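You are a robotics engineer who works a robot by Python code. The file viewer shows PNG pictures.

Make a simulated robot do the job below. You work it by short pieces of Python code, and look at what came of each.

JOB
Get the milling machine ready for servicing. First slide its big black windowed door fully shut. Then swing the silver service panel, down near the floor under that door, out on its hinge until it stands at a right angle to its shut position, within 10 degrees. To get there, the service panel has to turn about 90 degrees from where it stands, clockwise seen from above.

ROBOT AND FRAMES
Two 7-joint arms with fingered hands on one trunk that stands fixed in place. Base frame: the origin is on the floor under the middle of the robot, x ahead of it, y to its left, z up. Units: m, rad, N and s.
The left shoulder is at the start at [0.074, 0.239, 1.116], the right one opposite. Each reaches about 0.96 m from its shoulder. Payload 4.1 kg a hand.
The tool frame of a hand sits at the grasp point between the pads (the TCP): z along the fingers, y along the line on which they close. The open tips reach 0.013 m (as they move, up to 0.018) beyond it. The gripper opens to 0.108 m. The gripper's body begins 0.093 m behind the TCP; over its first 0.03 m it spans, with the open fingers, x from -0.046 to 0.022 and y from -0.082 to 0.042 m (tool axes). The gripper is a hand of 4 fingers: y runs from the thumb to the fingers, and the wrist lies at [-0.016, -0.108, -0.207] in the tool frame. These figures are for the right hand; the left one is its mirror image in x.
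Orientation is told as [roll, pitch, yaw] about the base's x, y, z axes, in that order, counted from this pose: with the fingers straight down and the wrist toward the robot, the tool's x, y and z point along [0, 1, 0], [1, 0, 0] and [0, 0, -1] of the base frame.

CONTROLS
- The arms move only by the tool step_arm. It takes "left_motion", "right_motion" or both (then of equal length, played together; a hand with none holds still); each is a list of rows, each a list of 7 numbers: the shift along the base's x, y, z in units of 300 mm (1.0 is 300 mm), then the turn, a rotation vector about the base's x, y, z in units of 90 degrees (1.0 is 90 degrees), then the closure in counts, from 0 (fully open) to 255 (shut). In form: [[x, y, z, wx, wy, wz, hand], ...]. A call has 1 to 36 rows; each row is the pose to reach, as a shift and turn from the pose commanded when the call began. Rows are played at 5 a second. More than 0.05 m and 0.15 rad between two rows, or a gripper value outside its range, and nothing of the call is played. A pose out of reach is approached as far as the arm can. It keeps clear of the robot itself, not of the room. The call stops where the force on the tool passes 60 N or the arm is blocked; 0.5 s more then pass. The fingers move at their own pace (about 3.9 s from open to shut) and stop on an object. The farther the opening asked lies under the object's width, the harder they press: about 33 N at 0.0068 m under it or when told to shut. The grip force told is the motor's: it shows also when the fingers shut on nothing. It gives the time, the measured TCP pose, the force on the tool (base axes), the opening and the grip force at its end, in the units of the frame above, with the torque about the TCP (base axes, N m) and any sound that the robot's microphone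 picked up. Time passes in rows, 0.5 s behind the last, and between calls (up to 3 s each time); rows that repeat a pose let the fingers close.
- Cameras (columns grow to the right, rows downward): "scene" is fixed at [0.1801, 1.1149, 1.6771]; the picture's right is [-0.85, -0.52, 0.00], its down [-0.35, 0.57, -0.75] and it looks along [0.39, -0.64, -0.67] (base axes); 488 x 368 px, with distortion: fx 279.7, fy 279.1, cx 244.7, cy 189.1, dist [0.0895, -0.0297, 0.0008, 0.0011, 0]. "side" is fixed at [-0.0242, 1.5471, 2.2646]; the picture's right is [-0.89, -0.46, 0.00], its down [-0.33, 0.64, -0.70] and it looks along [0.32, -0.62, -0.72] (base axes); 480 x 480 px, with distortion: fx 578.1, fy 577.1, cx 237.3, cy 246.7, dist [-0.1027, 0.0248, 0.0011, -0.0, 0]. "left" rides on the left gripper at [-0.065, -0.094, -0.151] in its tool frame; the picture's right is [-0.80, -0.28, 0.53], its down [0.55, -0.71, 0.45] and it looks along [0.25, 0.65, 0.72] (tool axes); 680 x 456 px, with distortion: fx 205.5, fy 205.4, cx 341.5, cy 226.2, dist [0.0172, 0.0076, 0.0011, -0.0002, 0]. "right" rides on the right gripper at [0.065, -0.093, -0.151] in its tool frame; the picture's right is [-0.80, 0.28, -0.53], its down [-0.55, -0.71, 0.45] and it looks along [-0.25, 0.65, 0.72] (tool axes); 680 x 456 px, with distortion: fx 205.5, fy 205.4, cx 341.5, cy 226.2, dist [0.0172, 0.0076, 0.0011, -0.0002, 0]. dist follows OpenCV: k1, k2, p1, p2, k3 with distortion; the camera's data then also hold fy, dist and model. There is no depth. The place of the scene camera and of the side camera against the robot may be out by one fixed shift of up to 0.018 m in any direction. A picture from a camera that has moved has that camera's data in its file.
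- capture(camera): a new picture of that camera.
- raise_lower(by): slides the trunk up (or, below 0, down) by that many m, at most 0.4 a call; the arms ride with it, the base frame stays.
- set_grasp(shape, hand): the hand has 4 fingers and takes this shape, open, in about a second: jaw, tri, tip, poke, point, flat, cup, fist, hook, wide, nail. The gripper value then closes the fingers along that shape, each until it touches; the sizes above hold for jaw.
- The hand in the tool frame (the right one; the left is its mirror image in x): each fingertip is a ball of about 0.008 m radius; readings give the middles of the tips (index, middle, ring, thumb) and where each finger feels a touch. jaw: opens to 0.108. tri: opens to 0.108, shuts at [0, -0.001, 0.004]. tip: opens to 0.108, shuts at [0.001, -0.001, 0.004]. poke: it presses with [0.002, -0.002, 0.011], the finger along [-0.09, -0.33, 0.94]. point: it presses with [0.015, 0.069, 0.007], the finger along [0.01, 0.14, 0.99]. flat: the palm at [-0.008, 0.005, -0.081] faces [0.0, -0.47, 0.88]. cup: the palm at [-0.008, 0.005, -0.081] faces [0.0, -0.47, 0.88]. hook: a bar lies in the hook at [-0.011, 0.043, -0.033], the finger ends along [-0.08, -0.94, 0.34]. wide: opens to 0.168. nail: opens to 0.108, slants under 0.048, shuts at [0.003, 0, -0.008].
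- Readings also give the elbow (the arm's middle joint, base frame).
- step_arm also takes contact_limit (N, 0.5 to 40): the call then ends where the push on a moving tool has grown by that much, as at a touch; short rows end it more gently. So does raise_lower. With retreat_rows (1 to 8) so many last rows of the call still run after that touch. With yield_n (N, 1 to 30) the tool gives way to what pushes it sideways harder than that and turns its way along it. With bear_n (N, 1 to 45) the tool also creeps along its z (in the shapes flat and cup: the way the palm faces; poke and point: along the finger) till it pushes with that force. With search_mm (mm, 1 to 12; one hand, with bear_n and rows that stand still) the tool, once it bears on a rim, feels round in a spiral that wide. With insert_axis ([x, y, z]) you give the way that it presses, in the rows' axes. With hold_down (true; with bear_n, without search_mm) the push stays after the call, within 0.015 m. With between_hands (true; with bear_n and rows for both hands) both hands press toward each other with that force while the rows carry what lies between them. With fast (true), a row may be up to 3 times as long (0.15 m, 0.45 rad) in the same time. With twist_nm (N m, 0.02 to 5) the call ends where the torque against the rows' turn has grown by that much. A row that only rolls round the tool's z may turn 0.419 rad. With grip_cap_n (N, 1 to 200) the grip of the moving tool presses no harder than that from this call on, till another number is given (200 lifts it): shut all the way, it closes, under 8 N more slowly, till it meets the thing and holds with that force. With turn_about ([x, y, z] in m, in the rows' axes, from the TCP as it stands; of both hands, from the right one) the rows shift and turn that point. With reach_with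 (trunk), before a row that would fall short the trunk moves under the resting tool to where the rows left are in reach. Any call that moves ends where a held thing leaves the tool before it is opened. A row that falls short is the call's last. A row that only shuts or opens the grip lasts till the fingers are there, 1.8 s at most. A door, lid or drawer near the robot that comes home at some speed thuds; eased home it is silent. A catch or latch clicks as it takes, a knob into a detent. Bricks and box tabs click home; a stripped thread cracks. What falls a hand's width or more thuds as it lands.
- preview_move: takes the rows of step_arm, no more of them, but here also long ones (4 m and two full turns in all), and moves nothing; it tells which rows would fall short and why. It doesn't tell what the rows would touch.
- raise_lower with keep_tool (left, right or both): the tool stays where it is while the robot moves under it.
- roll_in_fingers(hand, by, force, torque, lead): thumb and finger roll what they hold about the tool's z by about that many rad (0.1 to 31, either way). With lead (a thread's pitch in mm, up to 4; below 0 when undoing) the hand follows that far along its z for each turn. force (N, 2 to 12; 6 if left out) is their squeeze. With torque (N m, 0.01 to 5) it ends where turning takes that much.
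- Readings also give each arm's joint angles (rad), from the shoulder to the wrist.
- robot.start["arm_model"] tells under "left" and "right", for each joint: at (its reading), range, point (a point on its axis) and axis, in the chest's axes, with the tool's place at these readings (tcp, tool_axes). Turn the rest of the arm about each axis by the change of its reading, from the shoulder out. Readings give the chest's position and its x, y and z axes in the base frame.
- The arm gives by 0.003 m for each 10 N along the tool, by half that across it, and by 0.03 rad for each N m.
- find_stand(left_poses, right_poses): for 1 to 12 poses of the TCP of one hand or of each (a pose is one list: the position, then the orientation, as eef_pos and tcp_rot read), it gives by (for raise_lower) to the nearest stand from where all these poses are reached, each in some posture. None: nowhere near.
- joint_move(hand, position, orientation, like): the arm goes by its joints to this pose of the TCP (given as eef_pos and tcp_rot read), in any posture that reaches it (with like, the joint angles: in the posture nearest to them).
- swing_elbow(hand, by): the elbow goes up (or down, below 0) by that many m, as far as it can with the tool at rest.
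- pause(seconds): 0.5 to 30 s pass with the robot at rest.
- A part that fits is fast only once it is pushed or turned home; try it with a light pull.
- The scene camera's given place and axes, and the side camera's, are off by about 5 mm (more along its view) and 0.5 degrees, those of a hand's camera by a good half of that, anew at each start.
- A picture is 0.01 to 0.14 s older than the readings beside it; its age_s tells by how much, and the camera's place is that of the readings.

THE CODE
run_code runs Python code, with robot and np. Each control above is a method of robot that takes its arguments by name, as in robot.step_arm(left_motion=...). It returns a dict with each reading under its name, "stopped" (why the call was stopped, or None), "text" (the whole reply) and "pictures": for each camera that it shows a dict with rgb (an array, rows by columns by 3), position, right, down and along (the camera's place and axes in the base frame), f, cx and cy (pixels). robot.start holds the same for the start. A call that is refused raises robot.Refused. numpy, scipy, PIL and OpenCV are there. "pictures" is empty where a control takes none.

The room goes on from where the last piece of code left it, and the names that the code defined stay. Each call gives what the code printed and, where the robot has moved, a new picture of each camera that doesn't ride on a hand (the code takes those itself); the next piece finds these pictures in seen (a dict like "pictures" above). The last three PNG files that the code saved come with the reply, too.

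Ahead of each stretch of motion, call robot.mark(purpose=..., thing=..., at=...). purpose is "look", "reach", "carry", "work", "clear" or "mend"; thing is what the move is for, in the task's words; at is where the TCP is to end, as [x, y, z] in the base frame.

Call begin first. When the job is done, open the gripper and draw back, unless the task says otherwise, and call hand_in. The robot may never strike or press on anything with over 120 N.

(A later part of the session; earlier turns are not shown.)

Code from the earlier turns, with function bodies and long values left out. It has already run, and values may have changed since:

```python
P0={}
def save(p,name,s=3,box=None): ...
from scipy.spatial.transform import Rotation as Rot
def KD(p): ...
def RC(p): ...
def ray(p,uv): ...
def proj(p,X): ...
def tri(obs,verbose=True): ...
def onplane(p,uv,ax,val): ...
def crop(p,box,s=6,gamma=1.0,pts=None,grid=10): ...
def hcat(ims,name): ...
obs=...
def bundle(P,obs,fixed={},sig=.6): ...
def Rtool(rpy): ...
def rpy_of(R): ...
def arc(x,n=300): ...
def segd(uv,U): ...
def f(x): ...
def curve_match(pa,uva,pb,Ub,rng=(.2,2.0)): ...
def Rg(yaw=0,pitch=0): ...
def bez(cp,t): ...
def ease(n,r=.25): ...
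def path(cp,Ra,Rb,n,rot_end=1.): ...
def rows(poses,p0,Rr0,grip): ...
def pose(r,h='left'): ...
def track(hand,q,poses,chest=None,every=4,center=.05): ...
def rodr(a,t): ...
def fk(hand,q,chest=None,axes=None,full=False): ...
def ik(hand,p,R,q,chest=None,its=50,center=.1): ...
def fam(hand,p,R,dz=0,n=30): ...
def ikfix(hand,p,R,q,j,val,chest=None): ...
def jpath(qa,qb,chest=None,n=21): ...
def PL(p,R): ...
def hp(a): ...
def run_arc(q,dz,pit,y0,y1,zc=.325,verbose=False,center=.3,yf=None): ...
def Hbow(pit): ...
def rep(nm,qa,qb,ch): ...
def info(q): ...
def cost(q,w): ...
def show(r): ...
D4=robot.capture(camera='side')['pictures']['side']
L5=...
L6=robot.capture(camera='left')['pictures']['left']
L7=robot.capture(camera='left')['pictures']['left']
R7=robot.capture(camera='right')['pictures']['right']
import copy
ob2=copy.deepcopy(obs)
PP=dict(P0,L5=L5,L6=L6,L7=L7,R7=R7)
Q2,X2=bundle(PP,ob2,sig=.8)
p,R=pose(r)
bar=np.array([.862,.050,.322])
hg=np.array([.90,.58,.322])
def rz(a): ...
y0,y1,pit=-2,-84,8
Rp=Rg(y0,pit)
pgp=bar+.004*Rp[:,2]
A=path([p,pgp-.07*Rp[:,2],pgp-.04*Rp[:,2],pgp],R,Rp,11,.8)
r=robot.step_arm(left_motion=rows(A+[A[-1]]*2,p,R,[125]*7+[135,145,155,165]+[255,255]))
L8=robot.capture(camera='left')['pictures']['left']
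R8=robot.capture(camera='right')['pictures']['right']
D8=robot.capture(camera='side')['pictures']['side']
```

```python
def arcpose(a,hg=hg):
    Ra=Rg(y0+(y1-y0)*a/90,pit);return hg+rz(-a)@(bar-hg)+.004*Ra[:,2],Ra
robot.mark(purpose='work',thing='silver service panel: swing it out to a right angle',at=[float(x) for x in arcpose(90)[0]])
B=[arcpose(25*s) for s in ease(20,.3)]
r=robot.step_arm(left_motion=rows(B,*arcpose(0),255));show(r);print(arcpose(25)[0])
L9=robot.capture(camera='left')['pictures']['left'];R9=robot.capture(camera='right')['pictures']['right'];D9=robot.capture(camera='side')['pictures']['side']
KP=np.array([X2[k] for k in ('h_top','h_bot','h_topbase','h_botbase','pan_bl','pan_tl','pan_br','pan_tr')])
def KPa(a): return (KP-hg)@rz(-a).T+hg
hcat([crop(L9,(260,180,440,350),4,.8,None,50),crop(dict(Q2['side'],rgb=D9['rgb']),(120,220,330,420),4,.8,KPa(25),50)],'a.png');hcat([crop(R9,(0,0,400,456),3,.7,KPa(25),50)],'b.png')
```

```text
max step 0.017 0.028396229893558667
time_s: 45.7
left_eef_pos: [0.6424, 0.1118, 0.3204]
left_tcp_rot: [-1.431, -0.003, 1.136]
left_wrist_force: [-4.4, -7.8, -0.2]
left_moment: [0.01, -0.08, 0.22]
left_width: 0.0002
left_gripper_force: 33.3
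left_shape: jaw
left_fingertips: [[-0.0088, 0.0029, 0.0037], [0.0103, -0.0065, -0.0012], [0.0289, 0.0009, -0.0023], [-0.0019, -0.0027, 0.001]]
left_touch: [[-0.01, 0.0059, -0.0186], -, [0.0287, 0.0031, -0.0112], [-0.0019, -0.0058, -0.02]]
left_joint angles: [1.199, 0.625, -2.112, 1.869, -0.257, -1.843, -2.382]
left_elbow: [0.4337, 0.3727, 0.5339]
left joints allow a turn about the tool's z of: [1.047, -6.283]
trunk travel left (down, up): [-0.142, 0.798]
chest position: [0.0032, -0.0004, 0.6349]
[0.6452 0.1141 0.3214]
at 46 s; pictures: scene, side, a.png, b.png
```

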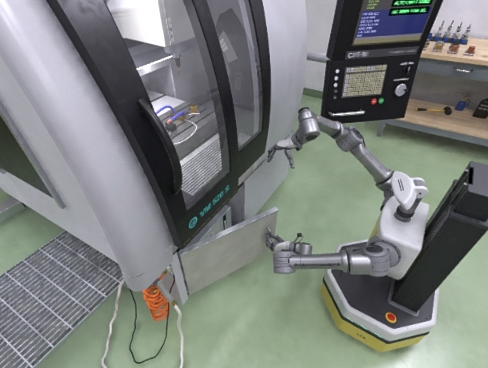

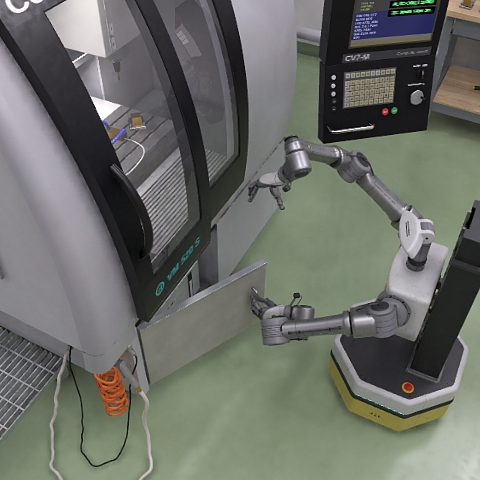

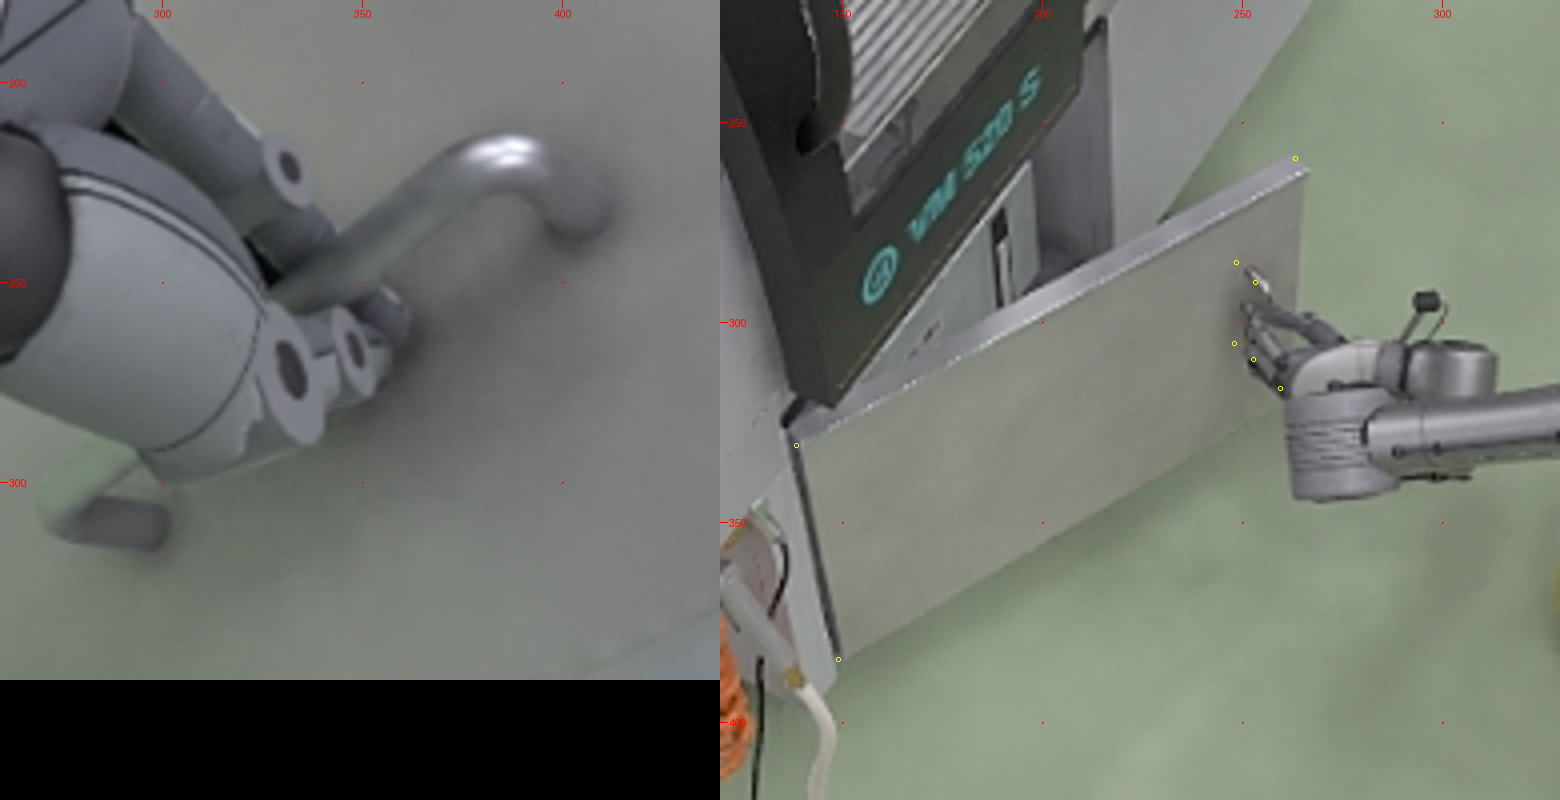

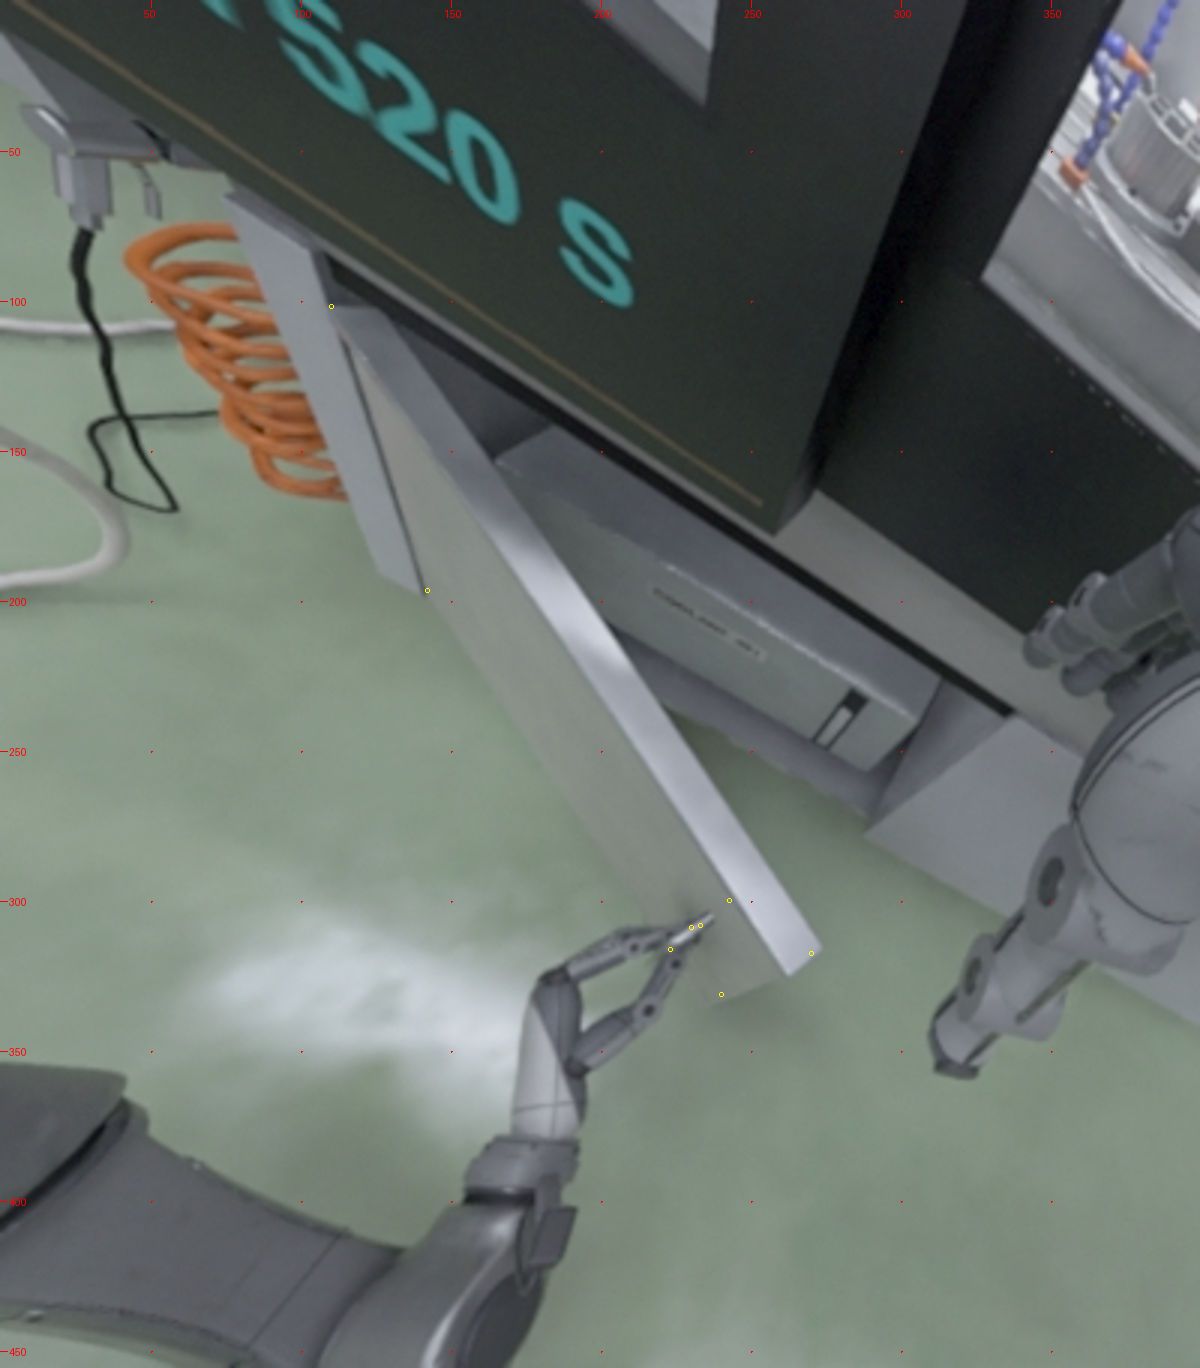

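```python
pc,Rc=arcpose(25)
hg2=np.array([.893,.579,.322]);bar2=np.array([.862,.048,.322])
def arc2(a):
    Ra=Rg(y0+(y1-y0)*a/90,pit);return hg2+rz(-a)@(bar2-hg2)+.004*Ra[:,2],Ra
B=[arc2(25+63*s) for s in ease(34,.25)]
rw=rows(B,pc,Rc,255);pv=robot.preview_move(left_motion=rw)['text'];print(pv)
if pv.startswith('every'):
    r=robot.step_arm(left_motion=rw);show(r);print(B[-1][0])
    L10=robot.capture(camera='left')['pictures']['left'];R10=robot.capture(camera='right')['pictures']['right'];D10=robot.capture(camera='side')['pictures']['side']
    def KPa(a): return (KP-hg2)@rz(-a).T+hg2
    hcat([crop(L10,(260,180,440,350),4,.8,None,50),crop(dict(Q2['side'],rgb=D10['rgb']),(120,260,420,480),3,.8,KPa(90),50)],'a.png');hcat([crop(R10,(0,0,400,456),3,.7,KPa(90),50)],'b.png')
```

```text
max step 0.023 0.03924175769806635
every row is in reach
left fingertips at the last pose, as now bent (base frame): [[0.366, 0.585, 0.329], [0.356, 0.591, 0.311], [0.362, 0.595, 0.293], [0.359, 0.588, 0.323]]
time_s: 53.0
left_eef_pos: [0.3619, 0.5906, 0.3208]
left_tcp_rot: [-1.441, -0.001, 0.137]
left_wrist_force: [1.8, 0.9, 0.5]
left_moment: [-0.1, -0.02, -0.01]
left_width: 0.0002
left_gripper_force: 33.2
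left_shape: jaw
left_fingertips: [[-0.0099, 0.0049, 0.0056], [0.0112, -0.0067, 0.0], [0.0289, 0.0009, -0.0023], [-0.0017, -0.0014, 0.0009]]
left_touch: [[-0.0103, 0.0066, -0.0202], [0.012, 0.0055, -0.0151], [0.0288, 0.0053, -0.012], [-0.0029, -0.0032, -0.0197]]
left_joint angles: [0.702, 1.504, -2.08, 0.951, -2.164, -1.693, -1.044]
left_elbow: [0.1757, 0.611, 0.6172]
left joints allow a turn about the tool's z of: [0.524, -1.222]
trunk travel left (down, up): [-0.142, 0.798]
chest position: [0.0013, 0.0014, 0.6358]
[0.3618 0.5875 0.3214]
at 53 s; pictures: scene, side, a.png, b.png
```

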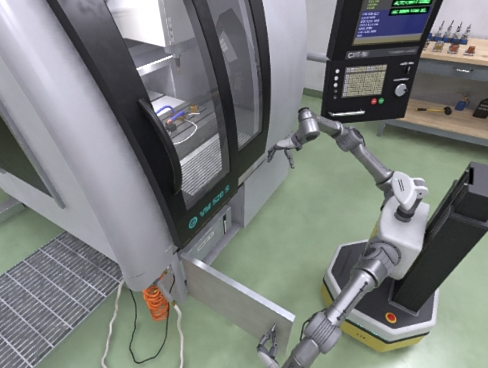

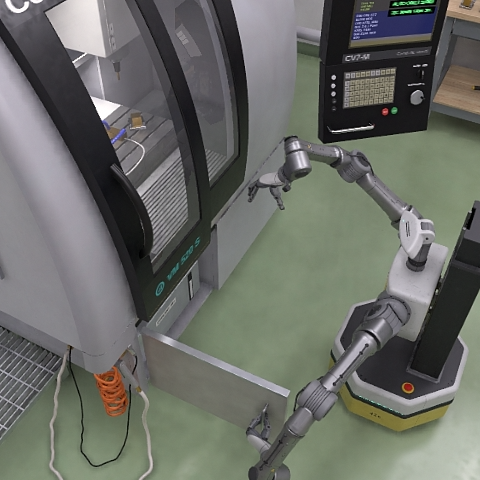

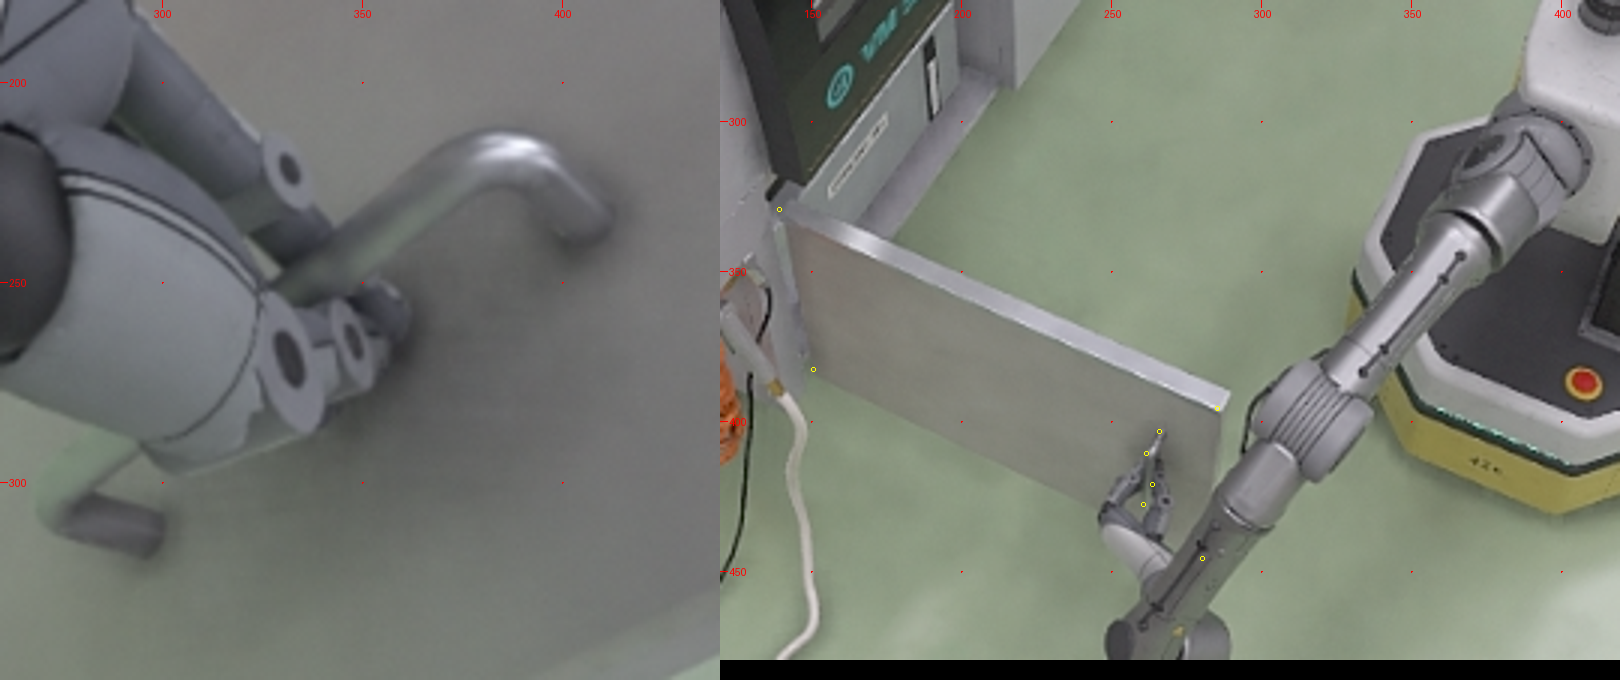

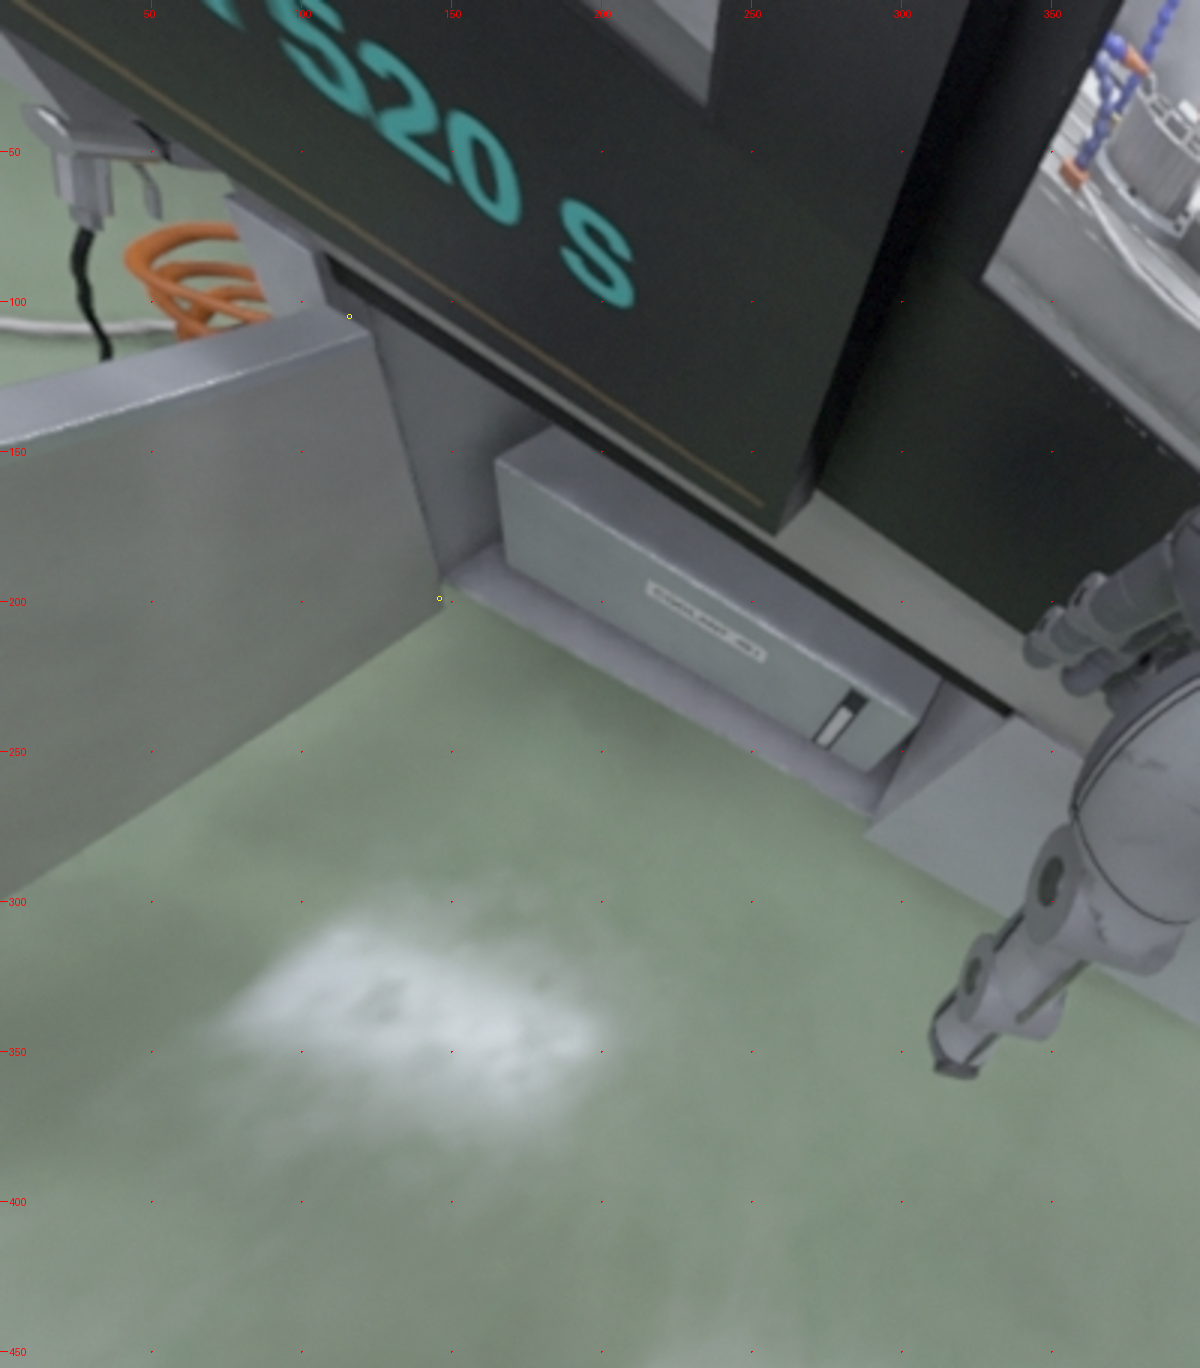

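```python
p,R=B[-1]
p1_=p-.004*R[:,2]
pe=np.array([.25,.725,.53]);Re=Rg(-72,10)
A=path([p1_,p1_+[-.011,.085,.012],p1_+[-.025,.115,.06],pe],R,Re,16)
barnow=p-.018*R[:,2]
print([[round(float(np.linalg.norm((barnow-(pp+RR@np.array([0,s*.033,.003])))[:2])-.014),3) for s in(1,-1)] for pp,RR in A[:9]])
rw=rows([(p,R)]+A,p,R,135);pv=robot.preview_move(left_motion=rw)['text'];print(pv)
if pv.startswith('every'):
    robot.mark(purpose='clear',thing='handle of the silver service panel',at=[float(x) for x in pe])
    r=robot.step_arm(left_motion=rw);show(r)
    F={c:robot.capture(camera=c)['pictures'][c] for c in('scene','side','left','right')}
    Sd=dict(Q2['side'],rgb=F['side']['rgb']);Sc=dict(Q2['scene'],rgb=F['scene']['rgb'])
    hcat([crop(Sd,(125,300,305,460),5,.8,KPa(90)),crop(Sc,(165,235,310,368),5,.8,KPa(90))],'a.png')
    hcat([crop(D4,(90,150,230,340),5,.7),crop(Sd,(90,150,230,340),5,.7)],'b.png')
    hcat([crop(F['left'],(0,0,680,456),2,.7,None,50)],'c.png')
```

```text
[[0.022, 0.022], [0.02, 0.02], [0.02, 0.02], [0.025, 0.026], [0.036, 0.037], [0.047, 0.049], [0.058, 0.062], [0.069, 0.075], [0.078, 0.087]]
max step 0.032 0.01508533998357404
every row is in reach
left fingertips at the last pose, as now bent (base frame): [[0.257, 0.722, 0.538], [0.244, 0.727, 0.518], [0.249, 0.734, 0.502], [0.25, 0.725, 0.531]]
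time_s: 58.8
left_eef_pos: [0.2492, 0.727, 0.5312]
left_tcp_rot: [-1.401, -0.007, 0.314]
left_wrist_force: [-0.1, 0.4, 0.3]
left_moment: [-0.03, 0.0, 0.01]
left_width: 0.0508
left_gripper_force: 0.1
left_shape: jaw
left_fingertips: [[-0.0096, 0.033, 0.0043], [0.0102, 0.0333, 0.0042], [0.0284, 0.033, -0.0005], [0.0039, -0.0332, 0.0027]]
left_joint angles: [0.56, 1.904, -1.983, 0.831, -2.107, -1.93, -0.705]
left_elbow: [0.0793, 0.6105, 0.734]
left joints allow a turn about the tool's z of: [0.0, -1.745]
trunk travel left (down, up): [-0.142, 0.798]
chest position: [0.0009, 0.0015, 0.6357]
at 59 s; pictures: scene, side, a.png, b.png, c.png
```

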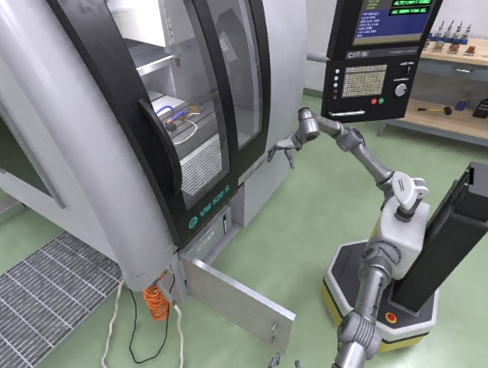

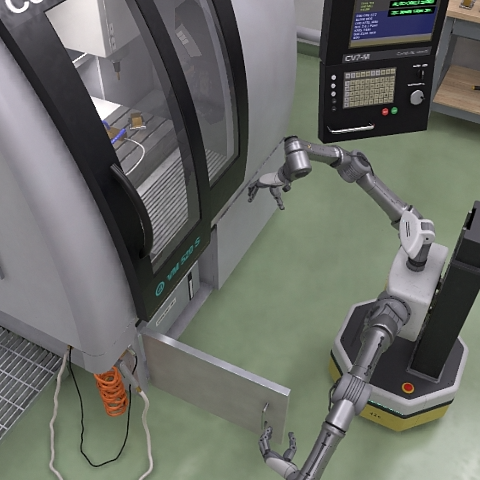

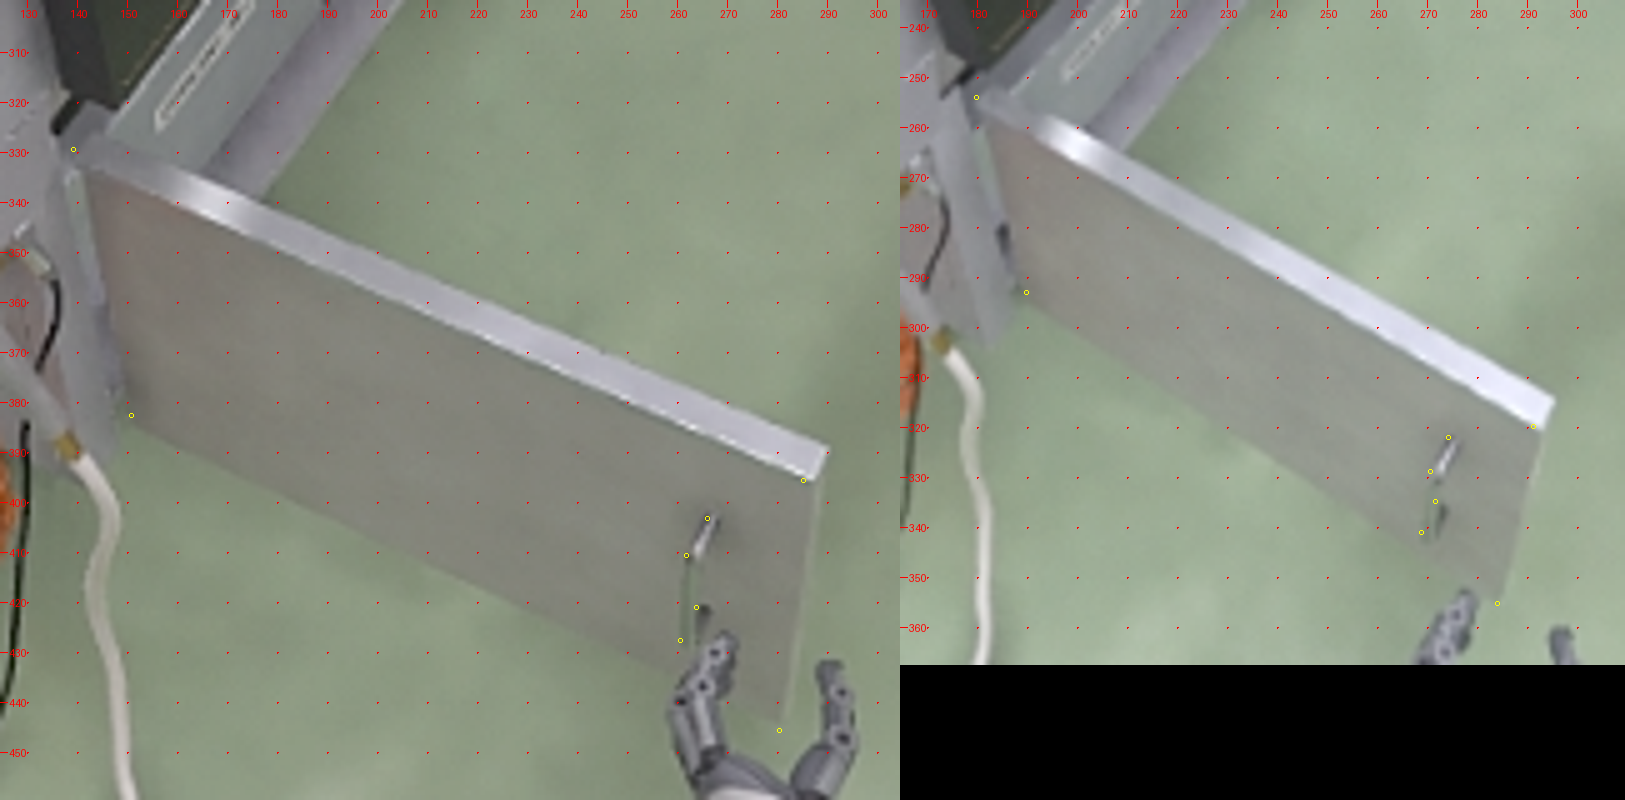

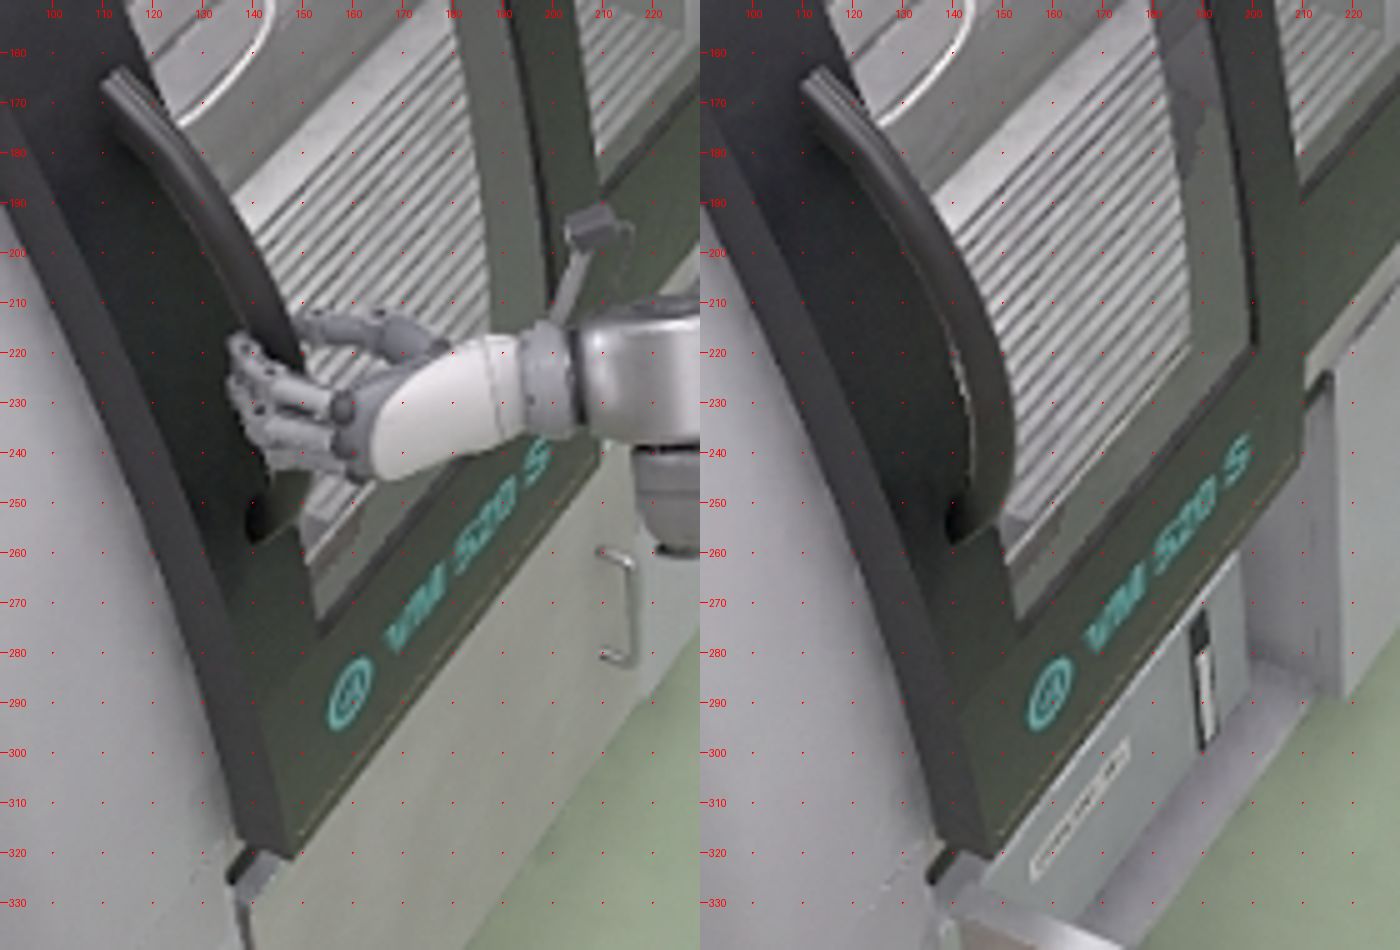

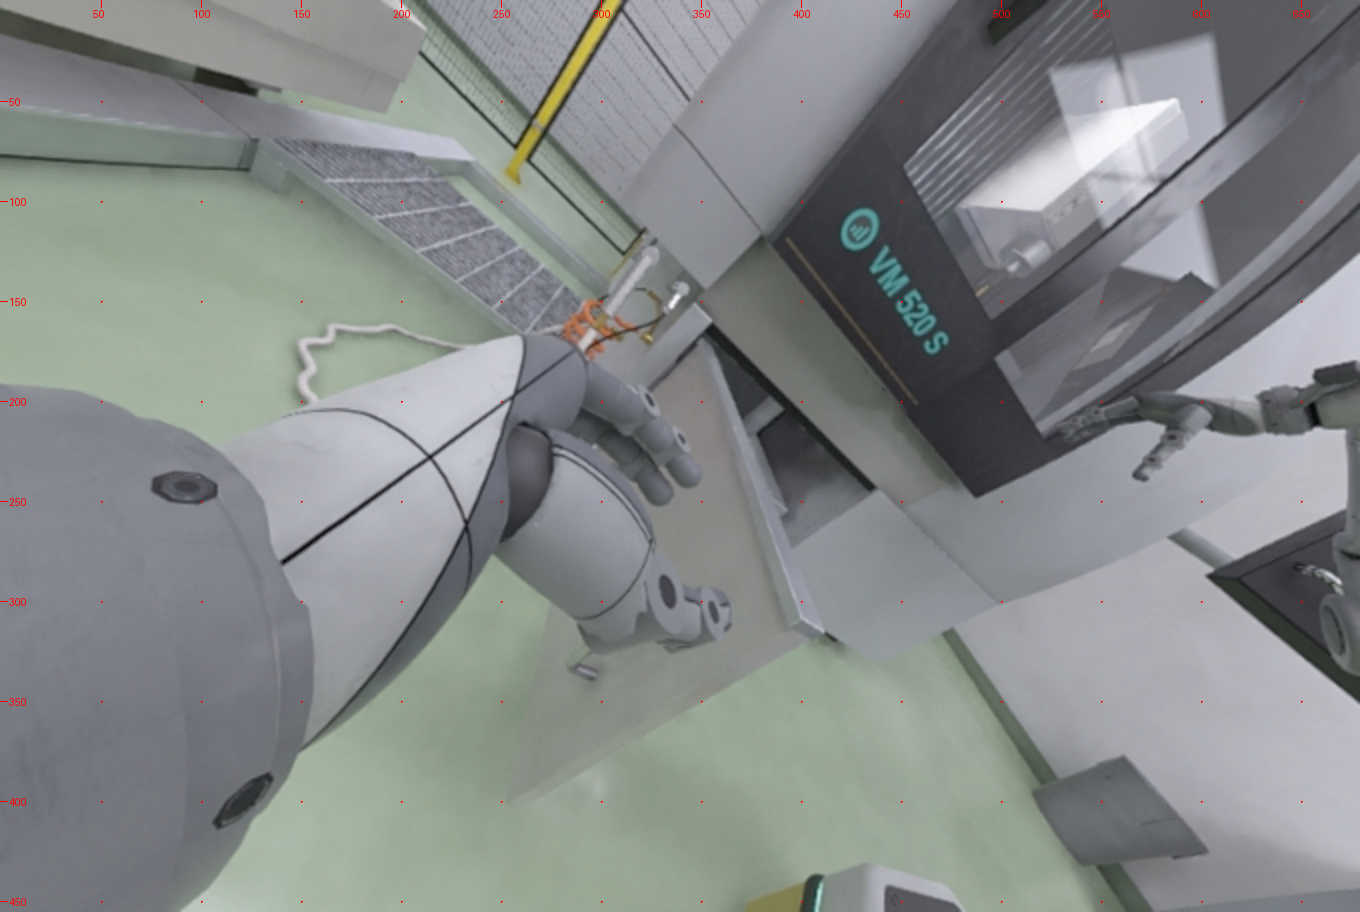

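```python
c1=tri([(Sd,(287.5,395.6)),(Sc,(293,320.6)),(F['left'],(405,320))])
u=(X2['pan_tr']-X2['pan_tl'])[:2];v=(c1-X2['pan_tl'])[:2]
print('angle',np.degrees(np.arctan2(u[0]*v[1]-u[1]*v[0],u@v)))
c=robot.capture(camera='side');G=c['pictures']['side'];print(c['time_s'] if 'time_s' in c else '')
hcat([crop(D10,(255,375,305,420),9),crop(Sd,(255,375,305,420),9),crop(G,(255,375,305,420),9)],'a.png')
```

```text
[0.2801 0.5686 0.4915] res [ 2.3 -0.1  2.  -0.8 -1.  -1.1]
angle -88.58982870390146
at 59 s; pictures: a.png
```

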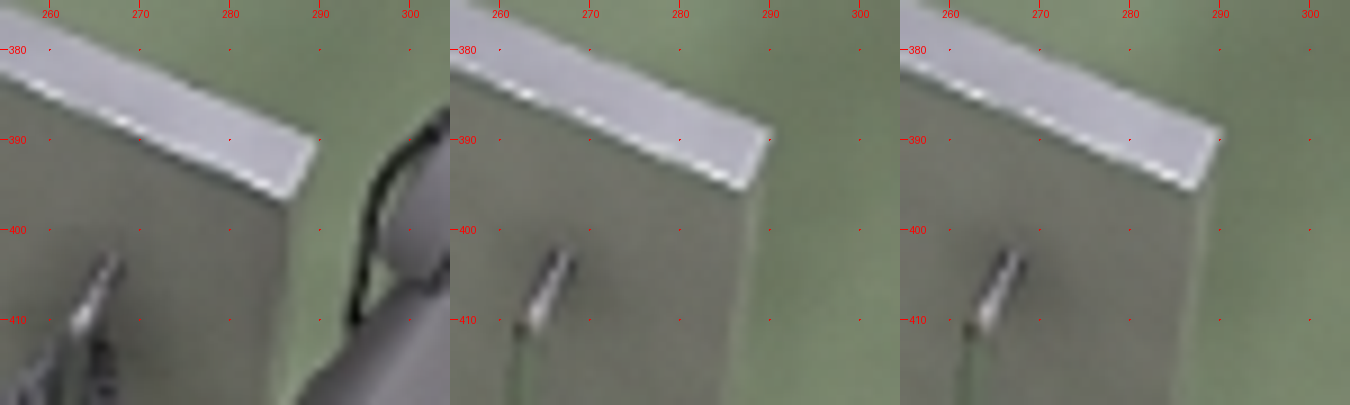

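Request:
hand_in()

```text
Handed in.
```

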